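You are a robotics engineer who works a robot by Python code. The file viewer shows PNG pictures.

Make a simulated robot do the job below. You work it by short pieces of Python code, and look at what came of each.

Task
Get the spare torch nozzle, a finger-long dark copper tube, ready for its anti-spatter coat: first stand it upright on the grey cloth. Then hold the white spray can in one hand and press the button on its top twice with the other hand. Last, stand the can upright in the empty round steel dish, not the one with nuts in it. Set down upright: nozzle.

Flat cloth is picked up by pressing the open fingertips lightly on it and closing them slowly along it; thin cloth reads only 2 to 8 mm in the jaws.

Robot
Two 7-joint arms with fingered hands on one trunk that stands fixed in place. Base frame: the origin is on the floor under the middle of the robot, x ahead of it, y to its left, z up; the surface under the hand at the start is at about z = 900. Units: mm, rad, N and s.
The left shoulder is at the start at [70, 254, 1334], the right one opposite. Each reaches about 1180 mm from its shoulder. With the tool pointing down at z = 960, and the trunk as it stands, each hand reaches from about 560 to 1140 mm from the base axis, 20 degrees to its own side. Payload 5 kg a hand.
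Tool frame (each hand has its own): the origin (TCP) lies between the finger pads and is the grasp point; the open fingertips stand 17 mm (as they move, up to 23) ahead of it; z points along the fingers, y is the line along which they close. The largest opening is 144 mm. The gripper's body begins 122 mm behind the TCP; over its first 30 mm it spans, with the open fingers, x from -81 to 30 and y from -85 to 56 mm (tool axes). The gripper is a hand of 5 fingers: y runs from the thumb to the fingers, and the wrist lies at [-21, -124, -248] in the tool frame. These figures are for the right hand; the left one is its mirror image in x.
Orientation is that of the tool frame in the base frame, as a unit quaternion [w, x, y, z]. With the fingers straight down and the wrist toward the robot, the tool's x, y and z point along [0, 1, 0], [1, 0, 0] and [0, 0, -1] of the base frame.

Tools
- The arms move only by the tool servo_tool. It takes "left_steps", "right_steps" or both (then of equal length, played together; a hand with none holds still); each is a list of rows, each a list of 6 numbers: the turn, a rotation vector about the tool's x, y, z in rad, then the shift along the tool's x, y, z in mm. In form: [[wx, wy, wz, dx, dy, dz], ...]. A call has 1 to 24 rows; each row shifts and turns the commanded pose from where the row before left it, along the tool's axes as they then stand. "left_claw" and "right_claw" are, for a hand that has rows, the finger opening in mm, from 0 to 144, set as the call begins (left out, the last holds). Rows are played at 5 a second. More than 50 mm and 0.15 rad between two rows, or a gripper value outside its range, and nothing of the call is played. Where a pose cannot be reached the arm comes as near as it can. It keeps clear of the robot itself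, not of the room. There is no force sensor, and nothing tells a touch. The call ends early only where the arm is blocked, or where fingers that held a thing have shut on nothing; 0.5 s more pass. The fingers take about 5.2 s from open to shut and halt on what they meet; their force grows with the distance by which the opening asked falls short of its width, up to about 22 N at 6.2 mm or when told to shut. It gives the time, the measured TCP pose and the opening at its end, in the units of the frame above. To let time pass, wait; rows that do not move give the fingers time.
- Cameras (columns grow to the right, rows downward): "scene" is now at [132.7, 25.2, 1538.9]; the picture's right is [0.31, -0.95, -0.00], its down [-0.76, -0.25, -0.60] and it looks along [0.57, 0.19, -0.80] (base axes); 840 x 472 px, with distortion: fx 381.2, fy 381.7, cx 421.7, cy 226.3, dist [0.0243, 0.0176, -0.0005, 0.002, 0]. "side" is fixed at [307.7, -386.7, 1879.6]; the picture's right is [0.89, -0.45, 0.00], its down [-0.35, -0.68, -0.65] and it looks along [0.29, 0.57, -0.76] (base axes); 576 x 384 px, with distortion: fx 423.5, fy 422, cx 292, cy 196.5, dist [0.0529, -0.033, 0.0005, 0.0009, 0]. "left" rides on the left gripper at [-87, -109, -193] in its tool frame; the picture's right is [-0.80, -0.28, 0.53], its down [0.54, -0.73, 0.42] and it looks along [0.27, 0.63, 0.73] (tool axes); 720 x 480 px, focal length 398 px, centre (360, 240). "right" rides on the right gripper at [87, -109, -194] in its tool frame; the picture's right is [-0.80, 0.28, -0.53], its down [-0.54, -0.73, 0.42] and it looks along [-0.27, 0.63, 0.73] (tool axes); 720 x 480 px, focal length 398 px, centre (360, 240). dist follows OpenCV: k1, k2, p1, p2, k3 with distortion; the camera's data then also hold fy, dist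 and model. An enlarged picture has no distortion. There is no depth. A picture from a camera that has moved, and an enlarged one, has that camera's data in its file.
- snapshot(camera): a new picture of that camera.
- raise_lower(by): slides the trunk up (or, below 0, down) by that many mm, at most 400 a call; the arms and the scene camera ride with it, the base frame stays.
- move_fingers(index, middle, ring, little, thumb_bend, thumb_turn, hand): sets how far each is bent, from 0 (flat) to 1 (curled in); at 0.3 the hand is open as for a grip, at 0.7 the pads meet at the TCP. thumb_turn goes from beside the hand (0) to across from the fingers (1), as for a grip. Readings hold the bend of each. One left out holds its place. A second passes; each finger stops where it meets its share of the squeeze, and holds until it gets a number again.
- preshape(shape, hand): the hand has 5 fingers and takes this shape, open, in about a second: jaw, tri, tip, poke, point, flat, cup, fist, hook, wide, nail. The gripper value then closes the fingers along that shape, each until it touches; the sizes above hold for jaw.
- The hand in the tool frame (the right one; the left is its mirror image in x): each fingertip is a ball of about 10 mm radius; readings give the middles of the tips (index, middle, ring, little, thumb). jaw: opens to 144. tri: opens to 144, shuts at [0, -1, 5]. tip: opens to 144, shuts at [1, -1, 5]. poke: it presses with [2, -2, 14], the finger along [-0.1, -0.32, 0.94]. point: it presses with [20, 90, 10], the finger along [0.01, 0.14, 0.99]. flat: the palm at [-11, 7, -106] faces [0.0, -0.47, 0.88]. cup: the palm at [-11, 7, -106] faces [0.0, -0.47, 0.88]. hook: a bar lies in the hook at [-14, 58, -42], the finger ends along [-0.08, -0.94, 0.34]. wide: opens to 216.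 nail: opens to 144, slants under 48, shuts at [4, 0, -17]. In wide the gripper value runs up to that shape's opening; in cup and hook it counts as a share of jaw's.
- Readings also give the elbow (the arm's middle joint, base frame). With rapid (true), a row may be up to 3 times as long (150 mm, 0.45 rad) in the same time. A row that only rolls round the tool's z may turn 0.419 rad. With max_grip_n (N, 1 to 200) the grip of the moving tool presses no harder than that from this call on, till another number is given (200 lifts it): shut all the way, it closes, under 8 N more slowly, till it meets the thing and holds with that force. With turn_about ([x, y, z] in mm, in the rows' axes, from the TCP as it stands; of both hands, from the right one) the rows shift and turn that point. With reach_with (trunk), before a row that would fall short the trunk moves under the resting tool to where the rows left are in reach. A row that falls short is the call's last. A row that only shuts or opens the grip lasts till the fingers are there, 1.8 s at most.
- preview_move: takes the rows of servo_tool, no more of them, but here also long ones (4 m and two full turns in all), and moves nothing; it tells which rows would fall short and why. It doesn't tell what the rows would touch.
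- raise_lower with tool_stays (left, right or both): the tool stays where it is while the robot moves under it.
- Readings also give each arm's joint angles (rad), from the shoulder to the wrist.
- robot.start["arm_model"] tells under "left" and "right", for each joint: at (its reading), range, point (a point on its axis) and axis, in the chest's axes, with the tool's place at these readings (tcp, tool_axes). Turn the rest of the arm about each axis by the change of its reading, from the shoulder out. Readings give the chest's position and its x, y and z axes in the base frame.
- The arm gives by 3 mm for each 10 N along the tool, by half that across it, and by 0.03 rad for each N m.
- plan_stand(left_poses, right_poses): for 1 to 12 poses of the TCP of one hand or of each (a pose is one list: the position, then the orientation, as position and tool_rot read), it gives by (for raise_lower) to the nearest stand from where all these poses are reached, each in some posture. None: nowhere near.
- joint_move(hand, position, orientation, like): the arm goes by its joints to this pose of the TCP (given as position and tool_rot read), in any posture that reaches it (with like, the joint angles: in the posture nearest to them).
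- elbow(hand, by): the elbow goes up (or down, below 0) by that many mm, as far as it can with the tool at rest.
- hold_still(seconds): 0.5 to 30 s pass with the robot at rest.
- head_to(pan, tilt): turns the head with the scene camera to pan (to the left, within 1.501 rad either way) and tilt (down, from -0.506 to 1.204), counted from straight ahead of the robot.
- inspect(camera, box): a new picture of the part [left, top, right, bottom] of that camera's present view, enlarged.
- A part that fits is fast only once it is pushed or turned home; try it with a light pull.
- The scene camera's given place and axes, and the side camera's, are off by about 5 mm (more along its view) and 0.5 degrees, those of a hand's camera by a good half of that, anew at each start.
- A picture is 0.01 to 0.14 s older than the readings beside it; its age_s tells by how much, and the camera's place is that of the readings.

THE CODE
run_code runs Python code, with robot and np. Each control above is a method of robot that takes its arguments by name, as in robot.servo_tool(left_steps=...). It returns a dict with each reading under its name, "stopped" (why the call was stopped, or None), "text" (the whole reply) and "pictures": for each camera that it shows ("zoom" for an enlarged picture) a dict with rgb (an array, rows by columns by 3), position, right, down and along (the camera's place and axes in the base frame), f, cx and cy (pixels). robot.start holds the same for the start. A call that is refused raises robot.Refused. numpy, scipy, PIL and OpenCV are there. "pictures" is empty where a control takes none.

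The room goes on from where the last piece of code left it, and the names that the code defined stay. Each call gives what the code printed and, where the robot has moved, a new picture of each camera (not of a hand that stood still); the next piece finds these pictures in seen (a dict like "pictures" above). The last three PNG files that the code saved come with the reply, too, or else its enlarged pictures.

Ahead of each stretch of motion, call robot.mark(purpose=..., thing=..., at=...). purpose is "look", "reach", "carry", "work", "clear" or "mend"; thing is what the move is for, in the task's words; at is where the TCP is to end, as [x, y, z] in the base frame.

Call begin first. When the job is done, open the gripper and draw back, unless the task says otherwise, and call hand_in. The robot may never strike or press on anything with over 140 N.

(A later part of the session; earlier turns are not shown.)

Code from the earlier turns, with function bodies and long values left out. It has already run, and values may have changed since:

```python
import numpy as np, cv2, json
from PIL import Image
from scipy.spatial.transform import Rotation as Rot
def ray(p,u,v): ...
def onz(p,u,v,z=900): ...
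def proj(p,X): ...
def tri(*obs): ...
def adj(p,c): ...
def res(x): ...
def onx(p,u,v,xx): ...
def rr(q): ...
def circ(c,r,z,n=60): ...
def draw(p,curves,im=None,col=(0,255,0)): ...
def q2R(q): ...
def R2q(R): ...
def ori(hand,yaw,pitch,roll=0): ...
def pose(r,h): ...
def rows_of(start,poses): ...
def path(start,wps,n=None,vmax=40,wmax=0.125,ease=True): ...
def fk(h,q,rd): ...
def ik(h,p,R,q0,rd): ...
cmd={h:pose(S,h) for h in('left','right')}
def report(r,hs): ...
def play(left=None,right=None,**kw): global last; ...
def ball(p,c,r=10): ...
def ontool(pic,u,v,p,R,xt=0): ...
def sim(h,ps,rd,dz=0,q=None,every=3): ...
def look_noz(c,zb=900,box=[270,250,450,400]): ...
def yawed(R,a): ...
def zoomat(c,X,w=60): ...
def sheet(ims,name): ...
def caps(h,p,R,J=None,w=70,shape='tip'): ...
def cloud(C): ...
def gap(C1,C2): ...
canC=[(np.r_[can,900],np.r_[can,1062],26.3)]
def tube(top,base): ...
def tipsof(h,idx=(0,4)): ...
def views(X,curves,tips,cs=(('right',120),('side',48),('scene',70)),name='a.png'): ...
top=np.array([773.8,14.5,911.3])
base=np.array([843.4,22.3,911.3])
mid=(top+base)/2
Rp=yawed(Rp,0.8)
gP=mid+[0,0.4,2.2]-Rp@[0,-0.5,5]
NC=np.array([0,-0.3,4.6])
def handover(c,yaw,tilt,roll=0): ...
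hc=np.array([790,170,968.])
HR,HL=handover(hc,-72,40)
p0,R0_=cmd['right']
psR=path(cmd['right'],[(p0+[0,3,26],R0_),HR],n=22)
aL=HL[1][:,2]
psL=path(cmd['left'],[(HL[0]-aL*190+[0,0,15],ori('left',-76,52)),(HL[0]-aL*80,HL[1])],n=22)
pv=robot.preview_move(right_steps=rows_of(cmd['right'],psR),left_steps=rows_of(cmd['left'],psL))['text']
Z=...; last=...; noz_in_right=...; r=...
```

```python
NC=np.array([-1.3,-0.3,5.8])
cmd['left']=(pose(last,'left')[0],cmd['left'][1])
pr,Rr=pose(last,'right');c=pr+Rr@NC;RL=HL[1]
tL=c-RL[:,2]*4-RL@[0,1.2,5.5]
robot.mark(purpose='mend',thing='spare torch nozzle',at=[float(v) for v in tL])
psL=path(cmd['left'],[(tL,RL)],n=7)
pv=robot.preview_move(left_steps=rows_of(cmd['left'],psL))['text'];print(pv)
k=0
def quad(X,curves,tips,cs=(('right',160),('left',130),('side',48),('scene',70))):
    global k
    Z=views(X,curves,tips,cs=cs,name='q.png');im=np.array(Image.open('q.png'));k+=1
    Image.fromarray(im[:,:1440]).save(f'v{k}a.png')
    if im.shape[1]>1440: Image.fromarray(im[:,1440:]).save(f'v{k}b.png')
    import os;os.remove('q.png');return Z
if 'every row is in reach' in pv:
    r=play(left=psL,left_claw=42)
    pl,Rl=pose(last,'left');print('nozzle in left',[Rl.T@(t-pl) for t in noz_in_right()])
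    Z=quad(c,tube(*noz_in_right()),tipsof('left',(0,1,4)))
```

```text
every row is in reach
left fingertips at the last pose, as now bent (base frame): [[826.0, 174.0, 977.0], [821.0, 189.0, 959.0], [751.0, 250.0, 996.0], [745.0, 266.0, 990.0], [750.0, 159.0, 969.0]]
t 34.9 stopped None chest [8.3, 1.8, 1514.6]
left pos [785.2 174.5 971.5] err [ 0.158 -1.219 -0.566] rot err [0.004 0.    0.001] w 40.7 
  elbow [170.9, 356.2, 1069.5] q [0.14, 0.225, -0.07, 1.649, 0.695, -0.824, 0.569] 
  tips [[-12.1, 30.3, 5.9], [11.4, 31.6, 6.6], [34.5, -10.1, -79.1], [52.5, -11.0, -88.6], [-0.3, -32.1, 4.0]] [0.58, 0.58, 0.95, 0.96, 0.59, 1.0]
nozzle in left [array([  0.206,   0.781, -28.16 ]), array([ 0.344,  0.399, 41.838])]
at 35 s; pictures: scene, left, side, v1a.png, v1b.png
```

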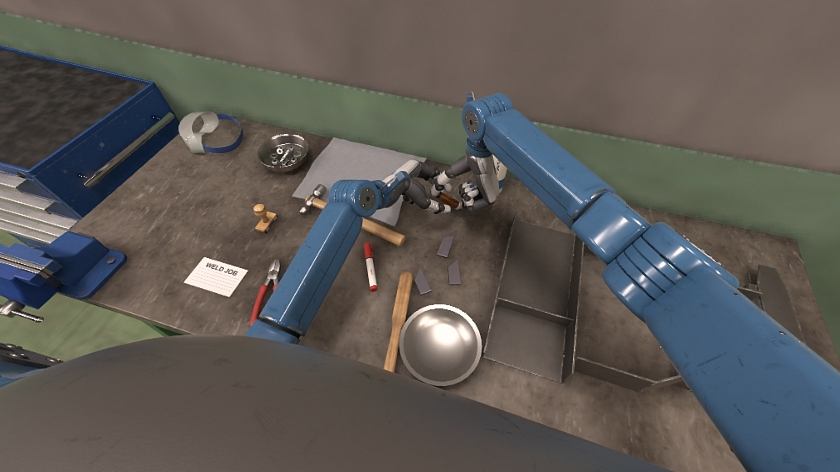

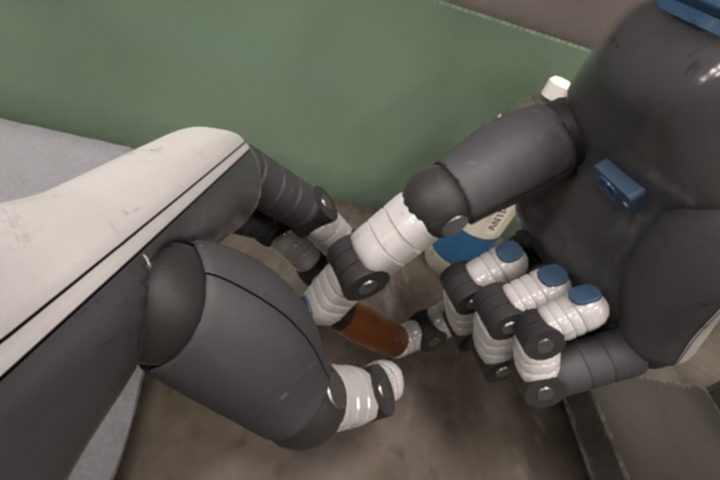

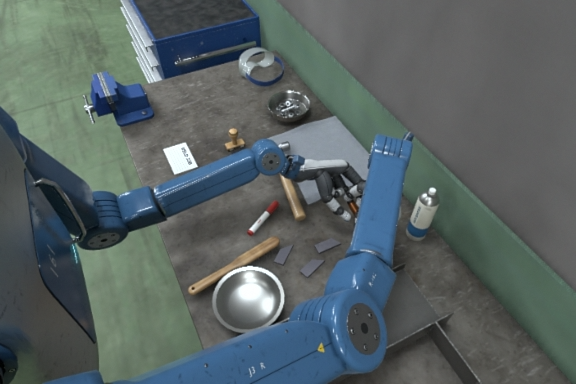

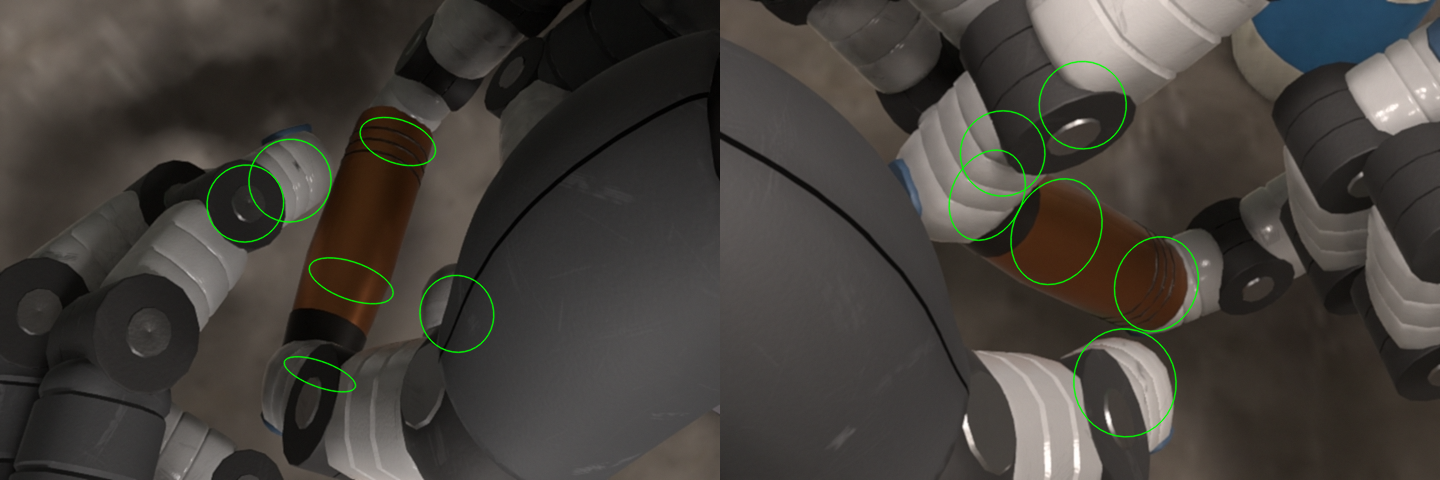

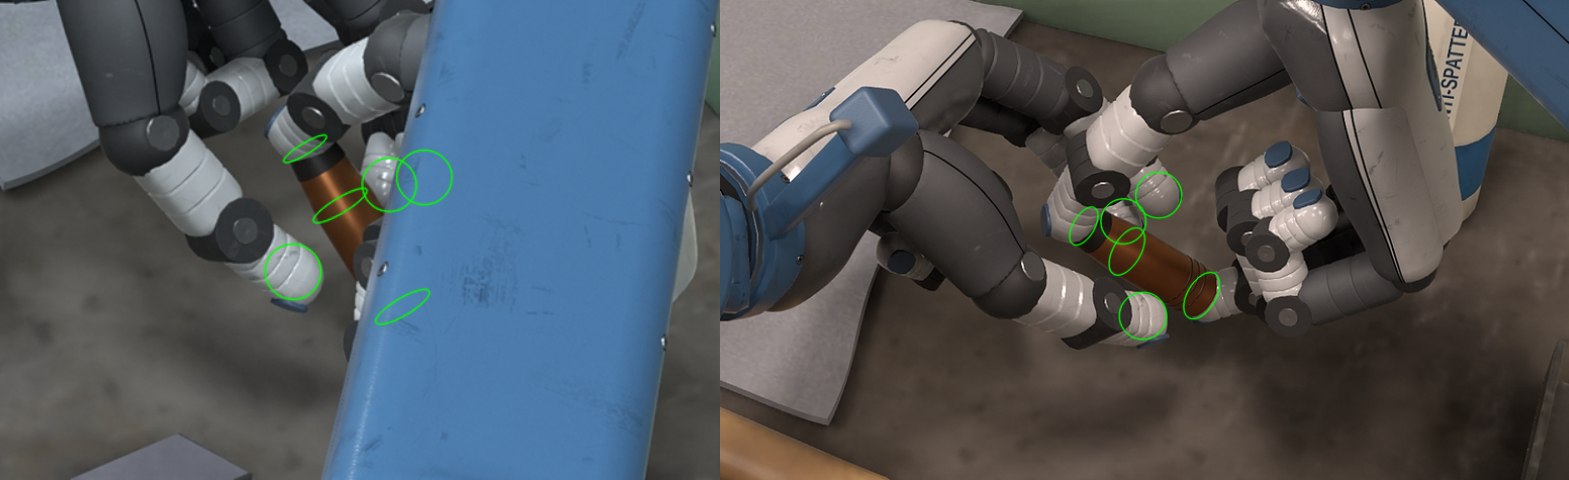

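```python
r=play(left=[cmd['left']]*4,left_claw=0,max_grip_n=7)
Z=quad(c,[],tipsof('left',(0,1,4)))
print(last['right_fingertips'],last['right_width'])
```

```text
t 37.4 stopped None chest [8.3, 1.8, 1514.6]
left pos [785.5 174.  972. ] err [ 0.458 -1.719 -0.066] rot err [0.003 0.001 0.002] w 15.1 
  elbow [168.7, 353.6, 1067.2] q [0.14, 0.223, -0.07, 1.649, 0.693, -0.826, 0.571] 
  tips [[-12.0, 15.6, 5.1], [12.0, 17.8, 4.6], [35.6, -9.1, -91.1], [51.6, -8.1, -98.7], [-0.4, -18.1, 3.3]] [0.67, 0.65, 1.0, 1.0, 0.66, 1.0]
[[-0.1, 37.6, 4.3], [-12.9, -3.1, -84.4], [-36.0, -6.0, -92.5], [-51.6, -8.2, -99.9], [-1.1, -41.7, 4.6]] 59.2
at 37 s; pictures: scene, left, side, v2a.png, v2b.png
```

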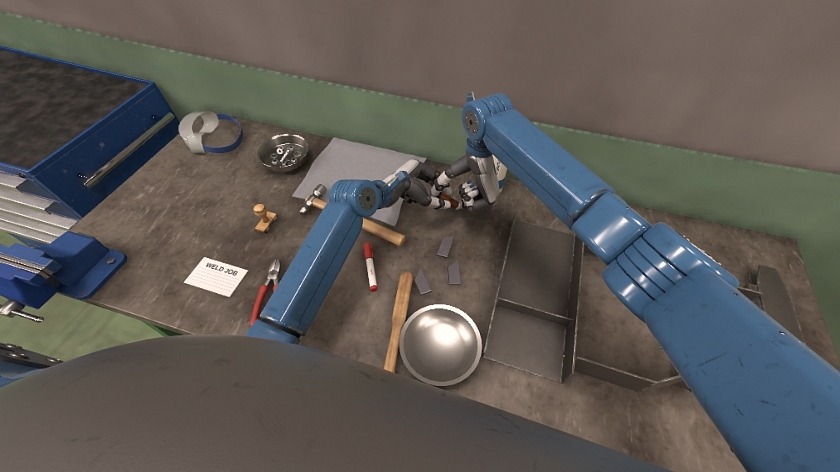

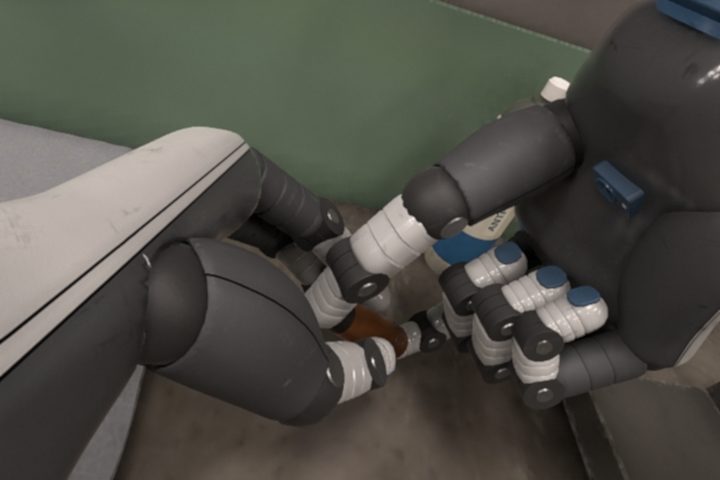

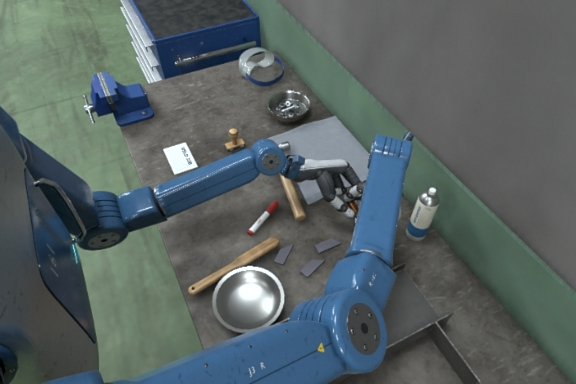

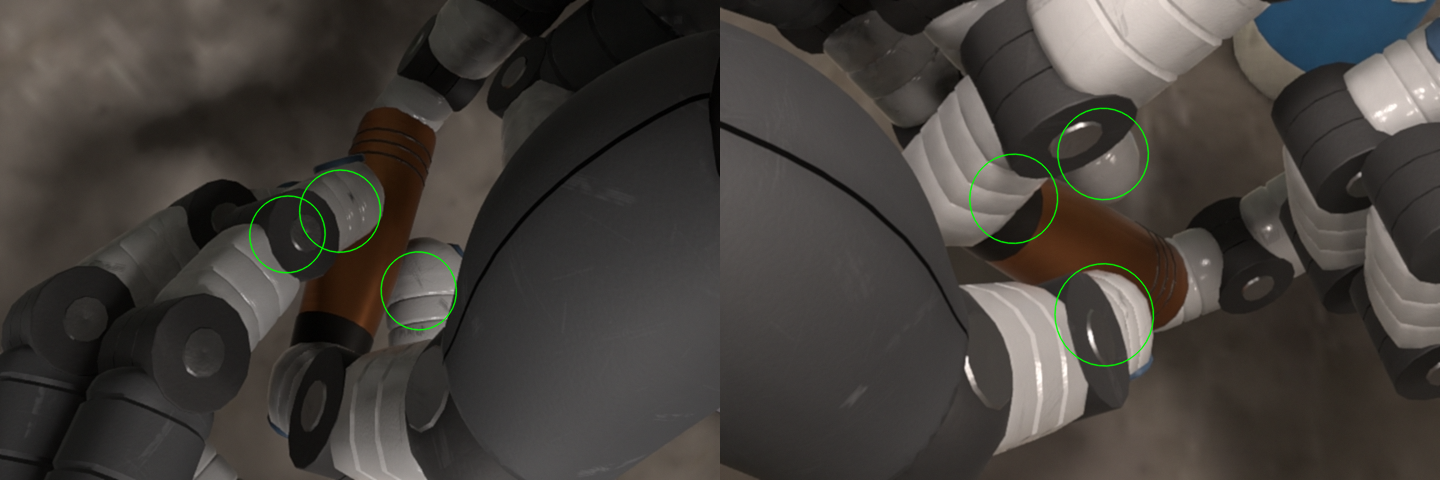

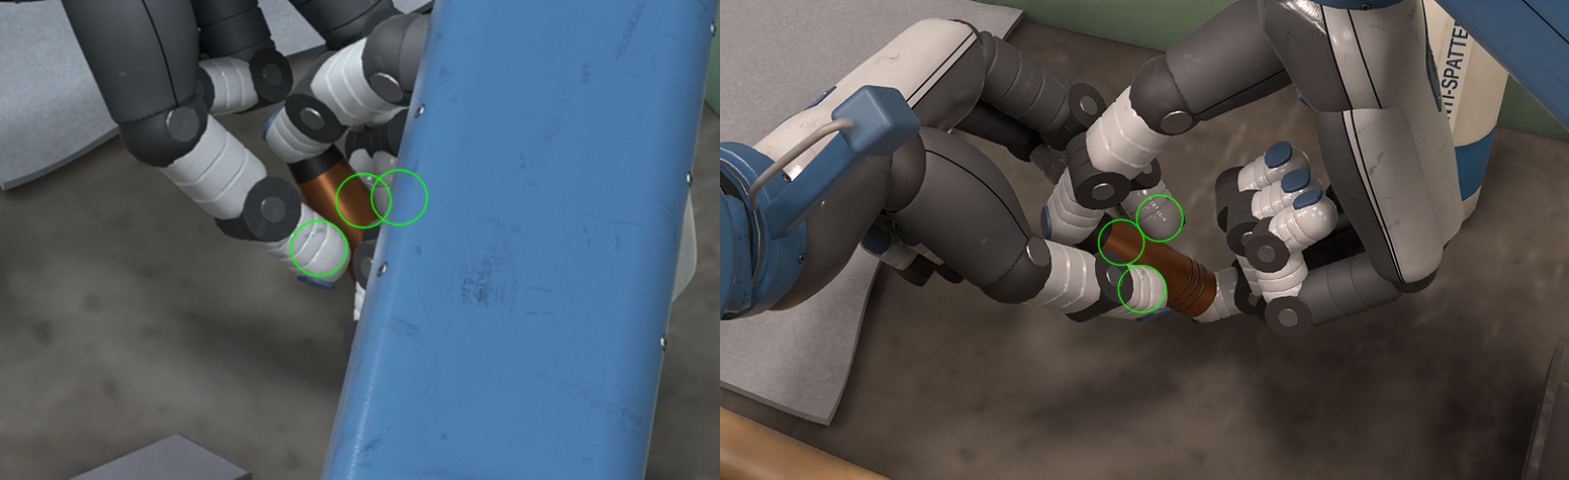

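```python
pr,Rr=cmd['right']
psR=path(cmd['right'],[(pr-Rr[:,2]*60,Rr)],n=5)
CL=caps('left',*cmd['left'],None,16,'tri')
print([(gap(caps('right',*a,None,86),CL)[0],gap(caps('right',*a,None,86),canC)[0]) for a in [cmd['right']]+psR])
robot.mark(purpose='mend',thing='spare torch nozzle',at=[float(v) for v in psR[-1][0]])
r=play(right=[cmd['right']]*3+psR,right_claw=86)
print(last['left_fingertips'],last['left_width'])
Z=quad(c,[],tipsof('left',(0,1,4)))
```

```text
[(12, 52), (12, 50), (16, 46), (24, 44), (34, 43), (42, 43)]
t 40.6 stopped None chest [8.1, 2.5, 1513.9]
right pos [ 802.3  127.4 1015.2] err [-0.603 -2.89  -2.094] rot err [-0.001 -0.002  0.002] w 84.5 
  elbow [488.0, -243.7, 1297.8] q [1.059, 0.049, -1.141, 1.019, 0.974, -1.576, 2.1] 
  tips [[-0.1, 52.2, 6.2], [-12.9, -5.1, -66.0], [-35.2, -9.8, -78.7], [-51.8, -12.9, -88.0], [-0.6, -53.9, 3.6]] [0.46, 0.93, 0.95, 0.96, 0.46, 1.0]
[[-12.0, 15.6, 5.1], [12.0, 17.8, 4.6], [36.1, -6.2, -92.7], [52.1, -6.9, -99.6], [-0.4, -18.1, 3.3]] 16.9
at 41 s; pictures: scene, right, side, v3a.png, v3b.png
```

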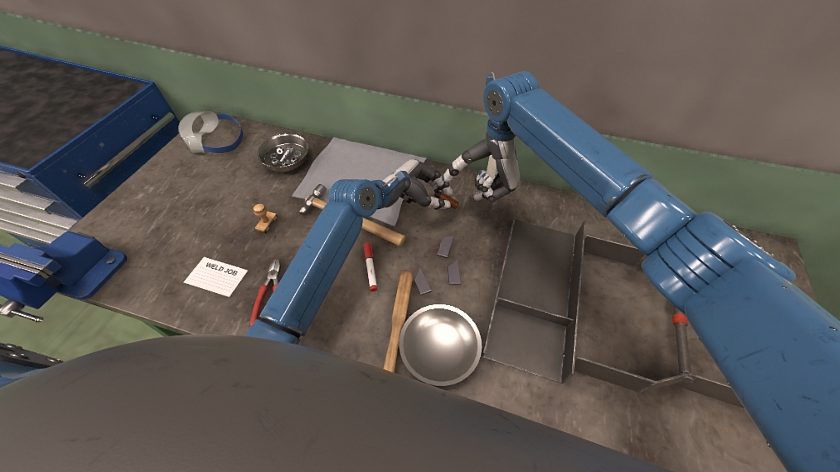

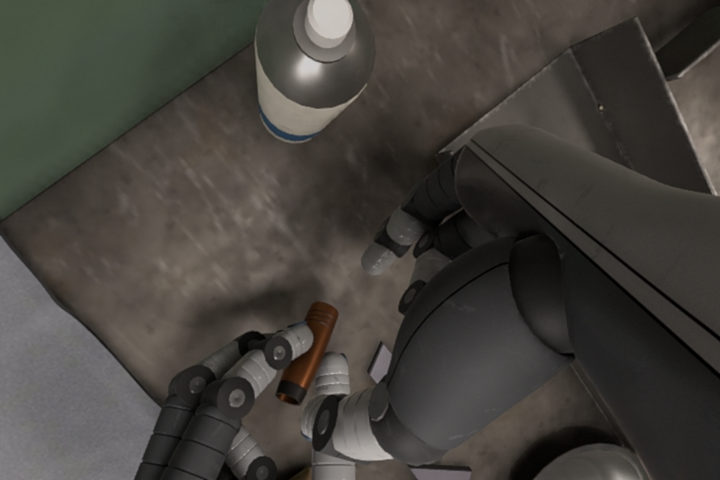

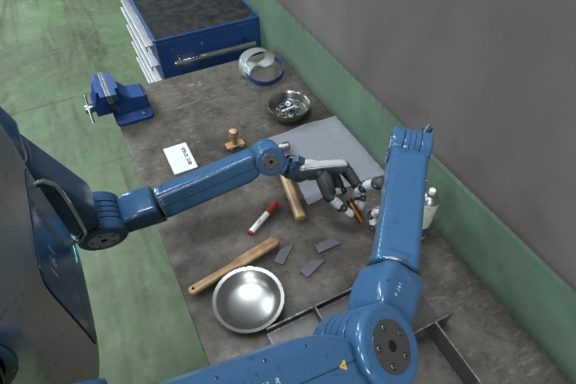

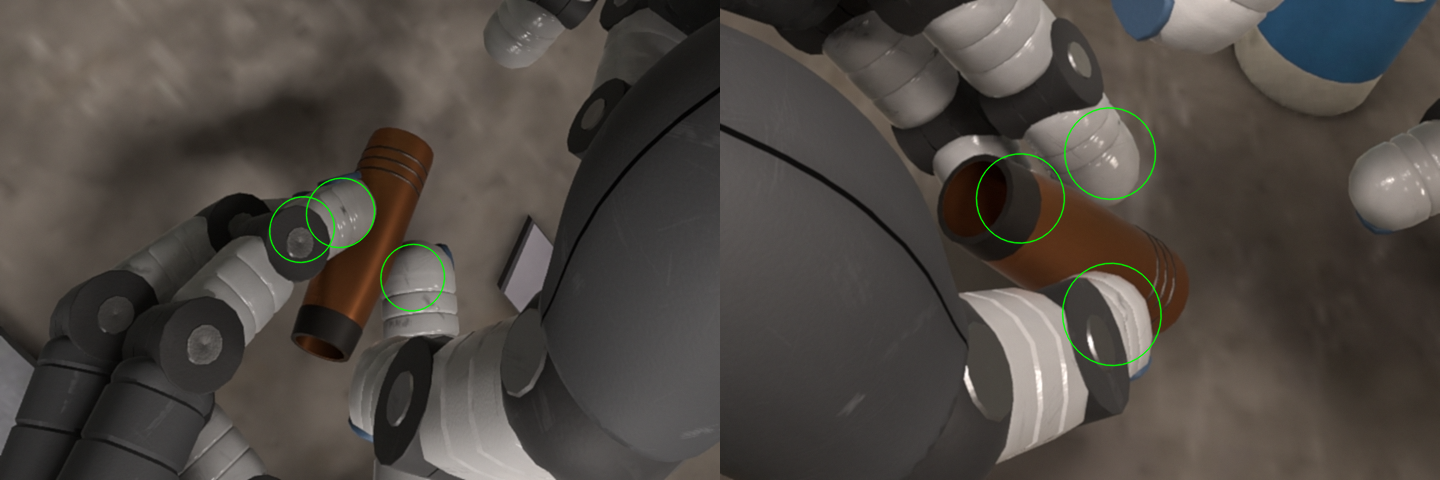

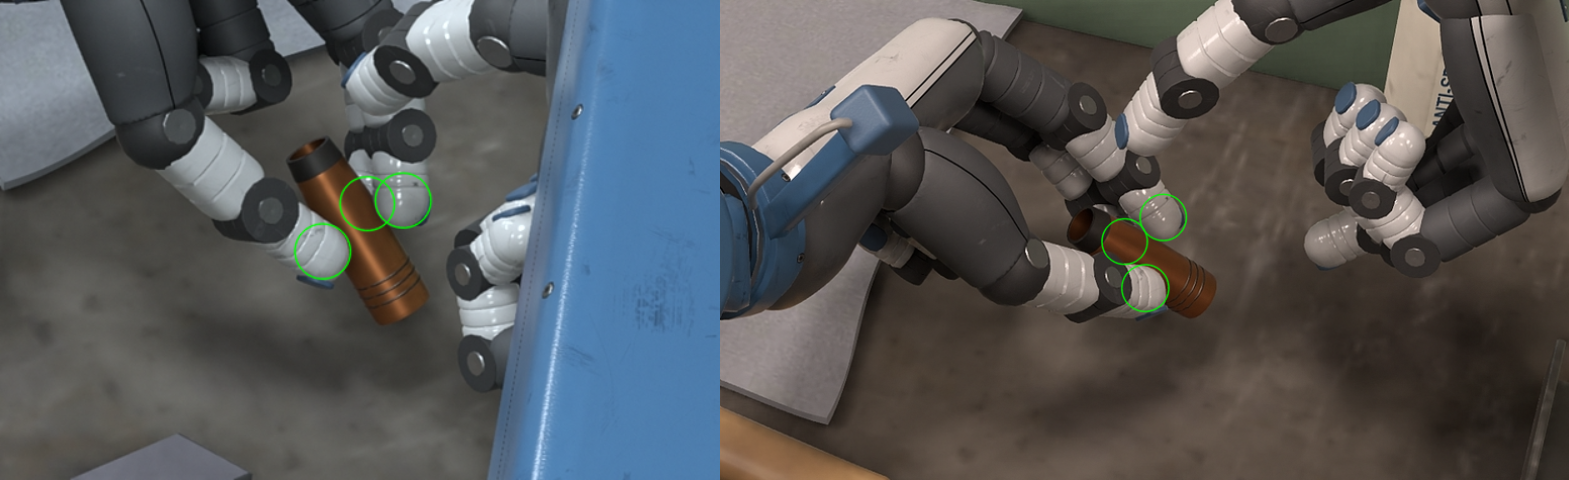

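```python
s1=1.25;s2=480/475
T,eT=tri((Z['right'],320,345),(Z['left'],255,199),(Z['side'],308/s1,149/s1),(Z['scene'],361/s2,226/s2))
B,eB=tri((Z['right'],404,147),(Z['left'],428,287),(Z['side'],404/s1,309/s1),(Z['scene'],478/s2,295/s2))
pl,Rl=pose(last,'left');Tl,Bl=Rl.T@(T-pl),Rl.T@(B-pl);print(Tl,eT,Bl,eB,np.linalg.norm(T-B))
tgt=np.array([840,420.]);RD=ori('left',-80,90)
pD=np.r_[tgt,905+16]-RD@Bl
psL=path(cmd['left'],[(cmd['left'][0]+[-8,50,8],ori('left',-73,48)),(np.array([820,340,988.]),ori('left',-78,78)),(pD+[0,-6,12],ori('left',-80,89)),(pD,RD)],n=16)
CR=caps('right',*cmd['right'],None,86)
print([gap(caps('left',*a,None,16,'tri'),CR)[0] for a in psL],[round((p+R@Bl)[2]) for p,R in psL])
robot.mark(purpose='carry',thing='spare torch nozzle',at=[float(v) for v in pD-[0,0,16]])
r=play(left=psL)
def noz_in_left():
    p,R=pose(last,'left');return p+R@Tl,p+R@Bl
Z=quad(np.r_[tgt,950],tube(*noz_in_left()),[],cs=(('left',110),('side',48),('scene',70)))
```

```text
[  3.982   1.813 -27.985] [1.946 1.231 1.126 0.634] [ 3.613  0.584 41.708] [1.912 1.09  0.658 1.233] 69.70562607461851
[45, 49, 58, 69, 80, 92, 100, 110, 120, 133, 140, 143, 145, 145, 142, 139] [943, 945, 946, 947, 947, 947, 947, 947, 947, 947, 946, 945, 941, 935, 928, 921]
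t 44.3 stopped None chest [9.4, 2.5, 1514.6]
left pos [839.4 414.3 963.6] err [-0.652 -2.04   0.892] rot err [0.001 0.002 0.002] w 17.0 
  elbow [281.4, 472.3, 1155.6] q [0.454, 0.504, -0.278, 1.454, 0.344, -1.171, 0.386] 
  tips [[-12.0, 15.6, 5.1], [12.0, 17.8, 4.6], [36.1, -6.2, -92.7], [52.1, -6.9, -99.6], [-0.4, -18.1, 3.3]] [0.67, 0.66, 1.0, 1.0, 0.65, 1.0]
at 44 s; pictures: scene, left, side, v4a.png, v4b.png
```

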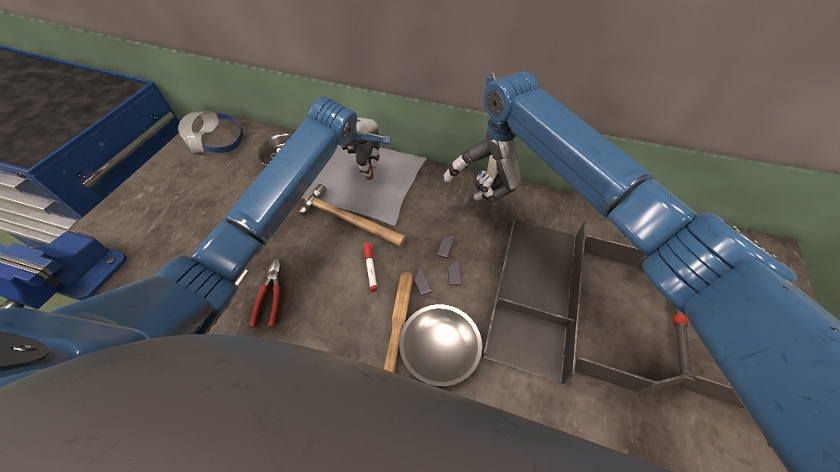

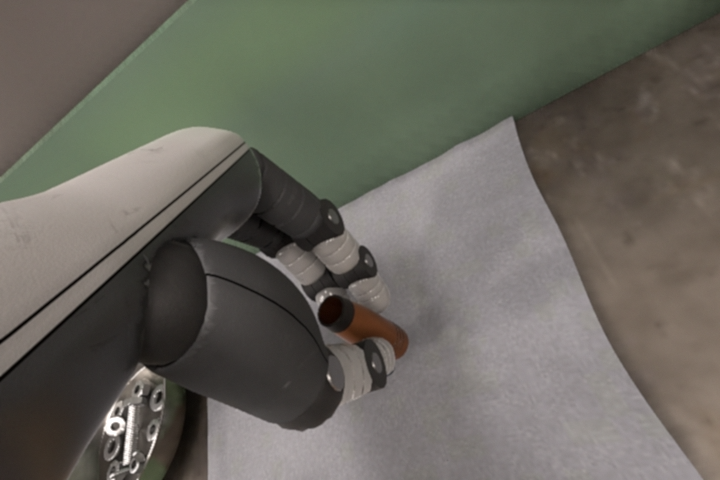

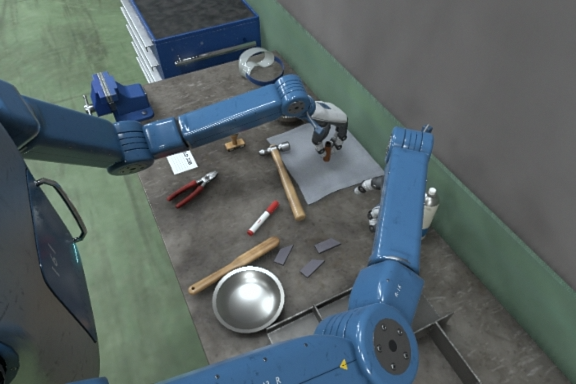

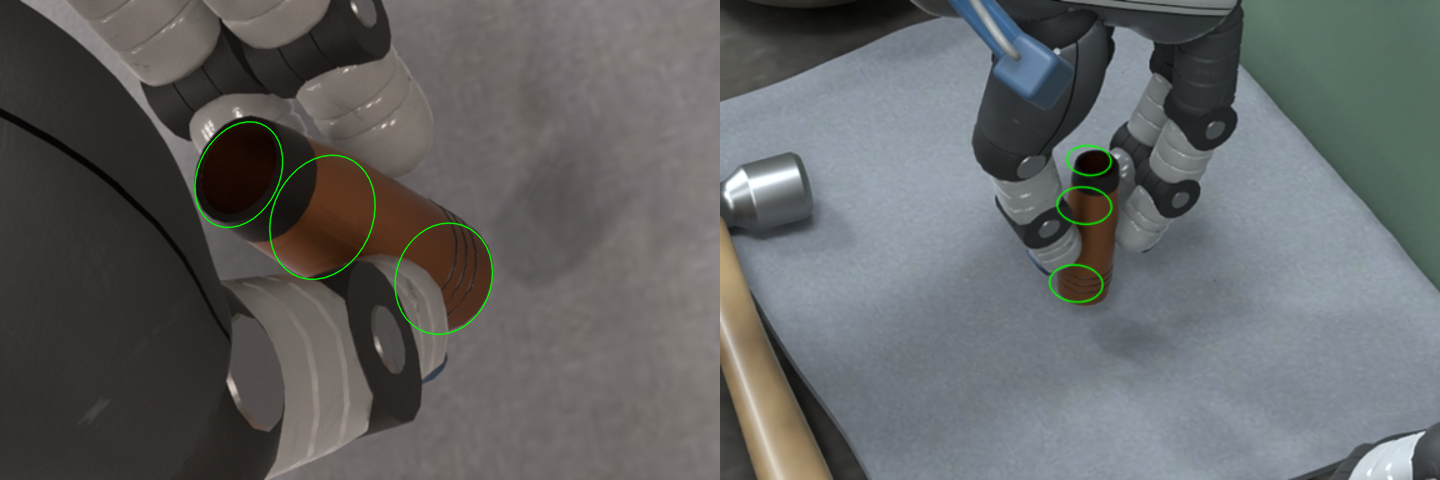

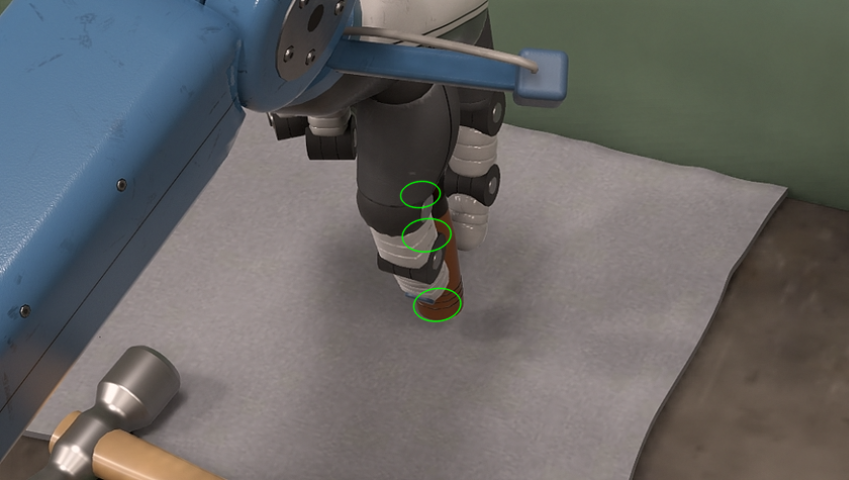

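```python
BOX=[300,270,450,370]
ref=robot.inspect(camera='left',box=BOX)['pictures']['zoom']
a=RD@(Bl-Tl);a/=np.linalg.norm(a);Rfix=Rot.from_rotvec(np.cross(a,[0,0,-1])*0.8).as_matrix();RD2=Rfix@RD
pD2=np.r_[tgt,903.3]-RD2@Bl
ps=[(cmd['left'][0]+(pD2-cmd['left'][0])*f,RD2) for f in(0.3,0.6,0.8,0.92,1)]
r=play(left=ps)
now=robot.inspect(camera='left',box=BOX)['pictures']['zoom']
print(noz_in_left())
Z=quad(np.r_[tgt,930],[],[],cs=(('left',110),('side',48),('scene',70)))
sheet([ref['rgb'],now['rgb'],np.clip(cv2.absdiff(ref['rgb'],now['rgb']).astype(int)*5,0,255).astype(np.uint8)],'diff1.png')
```

```text
t 45.8 stopped None chest [9.2, 2.2, 1514.6]
left pos [840.5 413.9 945. ] err [ 0.996 -2.164  0.02 ] rot err [ 0.003 -0.003 -0.   ] w 16.7 
  elbow [277.6, 465.0, 1149.3] q [0.436, 0.494, -0.281, 1.433, 0.321, -1.124, 0.389] 
  tips [[-12.0, 15.6, 5.1], [12.0, 17.8, 4.6], [36.1, -6.2, -92.7], [52.1, -6.9, -99.6], [-0.7, -17.7, 3.3]] [0.67, 0.66, 1.0, 1.0, 0.65, 1.0]
(array([841.143, 417.858, 973.04 ]), array([841.123, 417.974, 903.335]))
at 46 s; pictures: scene, left, side, v5a.png, v5b.png
```

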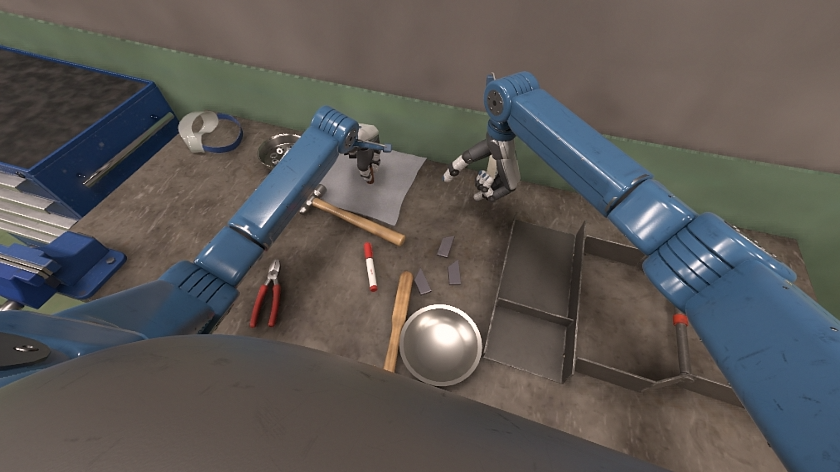

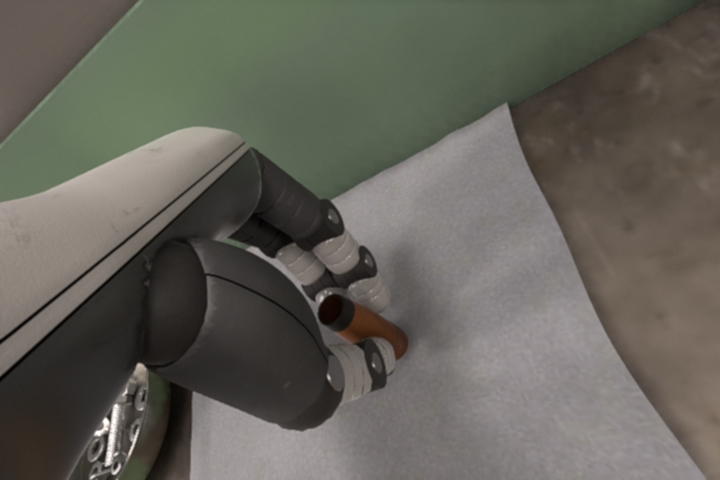

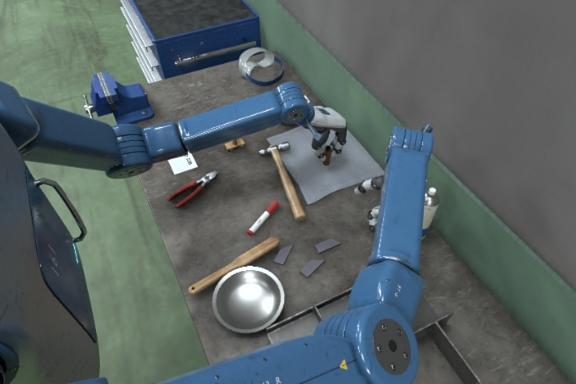

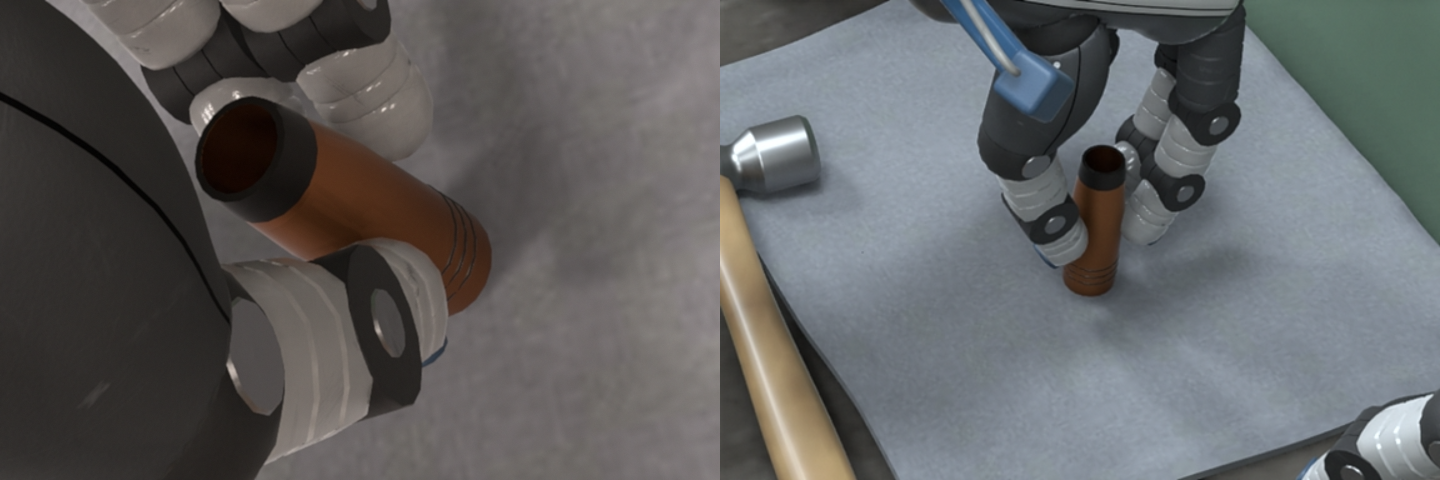

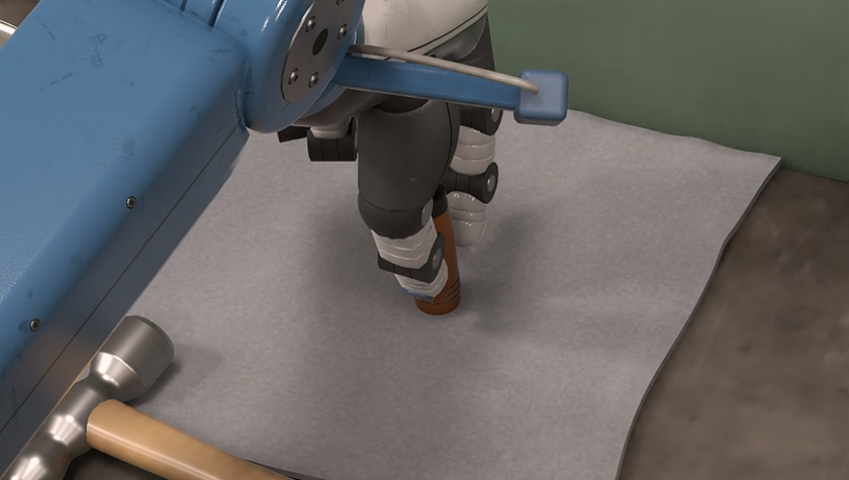

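View /workdir/runs/start0/diff1.png

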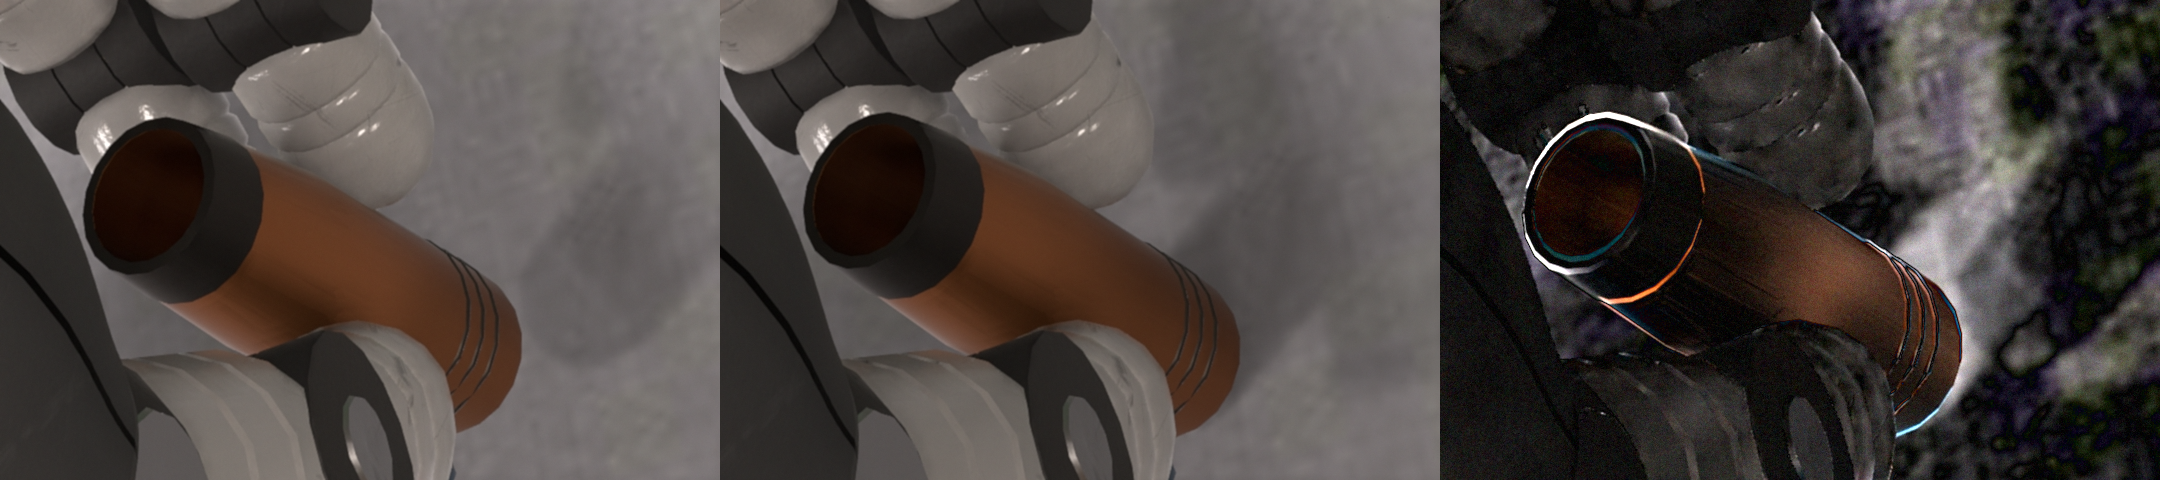

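```python
B=noz_in_left()[1]
za=zoomat('left',B,50);zb=zoomat('side',B+[0,0,20],24);zc=zoomat('scene',B+[0,0,20],35)
print(robot.snapshot(camera='left')['text'])
```

```text
taken
at 46 s; pictures: 145_zoom.png, 147_zoom.png, 149_zoom.png
```

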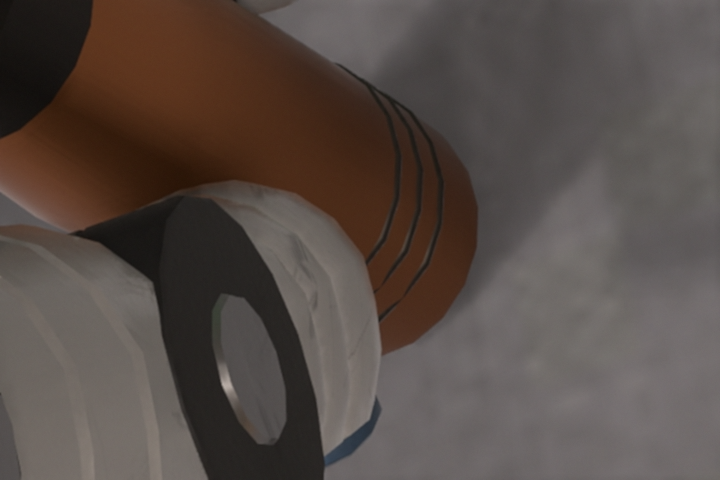

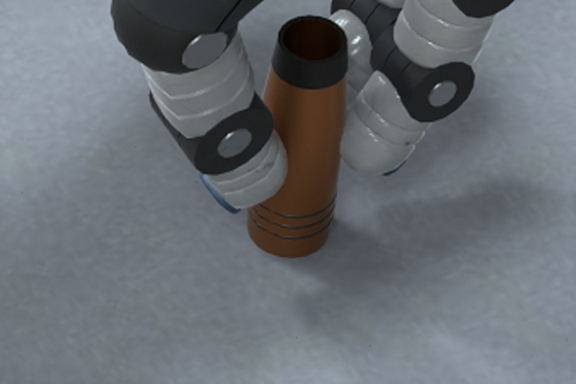

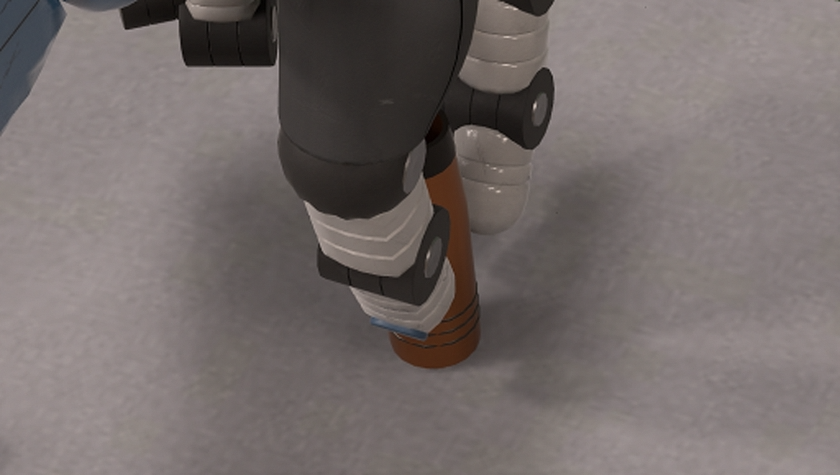

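```python
robot.mark(purpose='clear',thing='spare torch nozzle',at=[float(v) for v in cmd['left'][0]])
ref=now
r=play(left=[cmd['left']]*2,left_claw=25)
now=robot.inspect(camera='left',box=BOX)['pictures']['zoom']
Z=quad(np.r_[tgt,930],tube(*noz_in_left()),[],cs=(('left',110),('side',48),('scene',70)))
```

```text
t 47.5 stopped None chest [9.3, 2.3, 1514.6]
left pos [841.  414.  946.7] err [ 1.496 -2.064  1.72 ] rot err [ 0.003 -0.003  0.002] w 26.2 
  elbow [275.6, 468.6, 1150.1] q [0.435, 0.496, -0.281, 1.436, 0.321, -1.124, 0.389] 
  tips [[-13.1, 22.8, 5.0], [12.1, 22.0, 5.9], [35.0, -9.0, -81.8], [52.1, -9.6, -89.4], [0.1, -22.4, 4.7]] [0.63, 0.63, 0.96, 0.97, 0.62, 1.0]
at 47 s; pictures: scene, left, side, v6a.png, v6b.png
```

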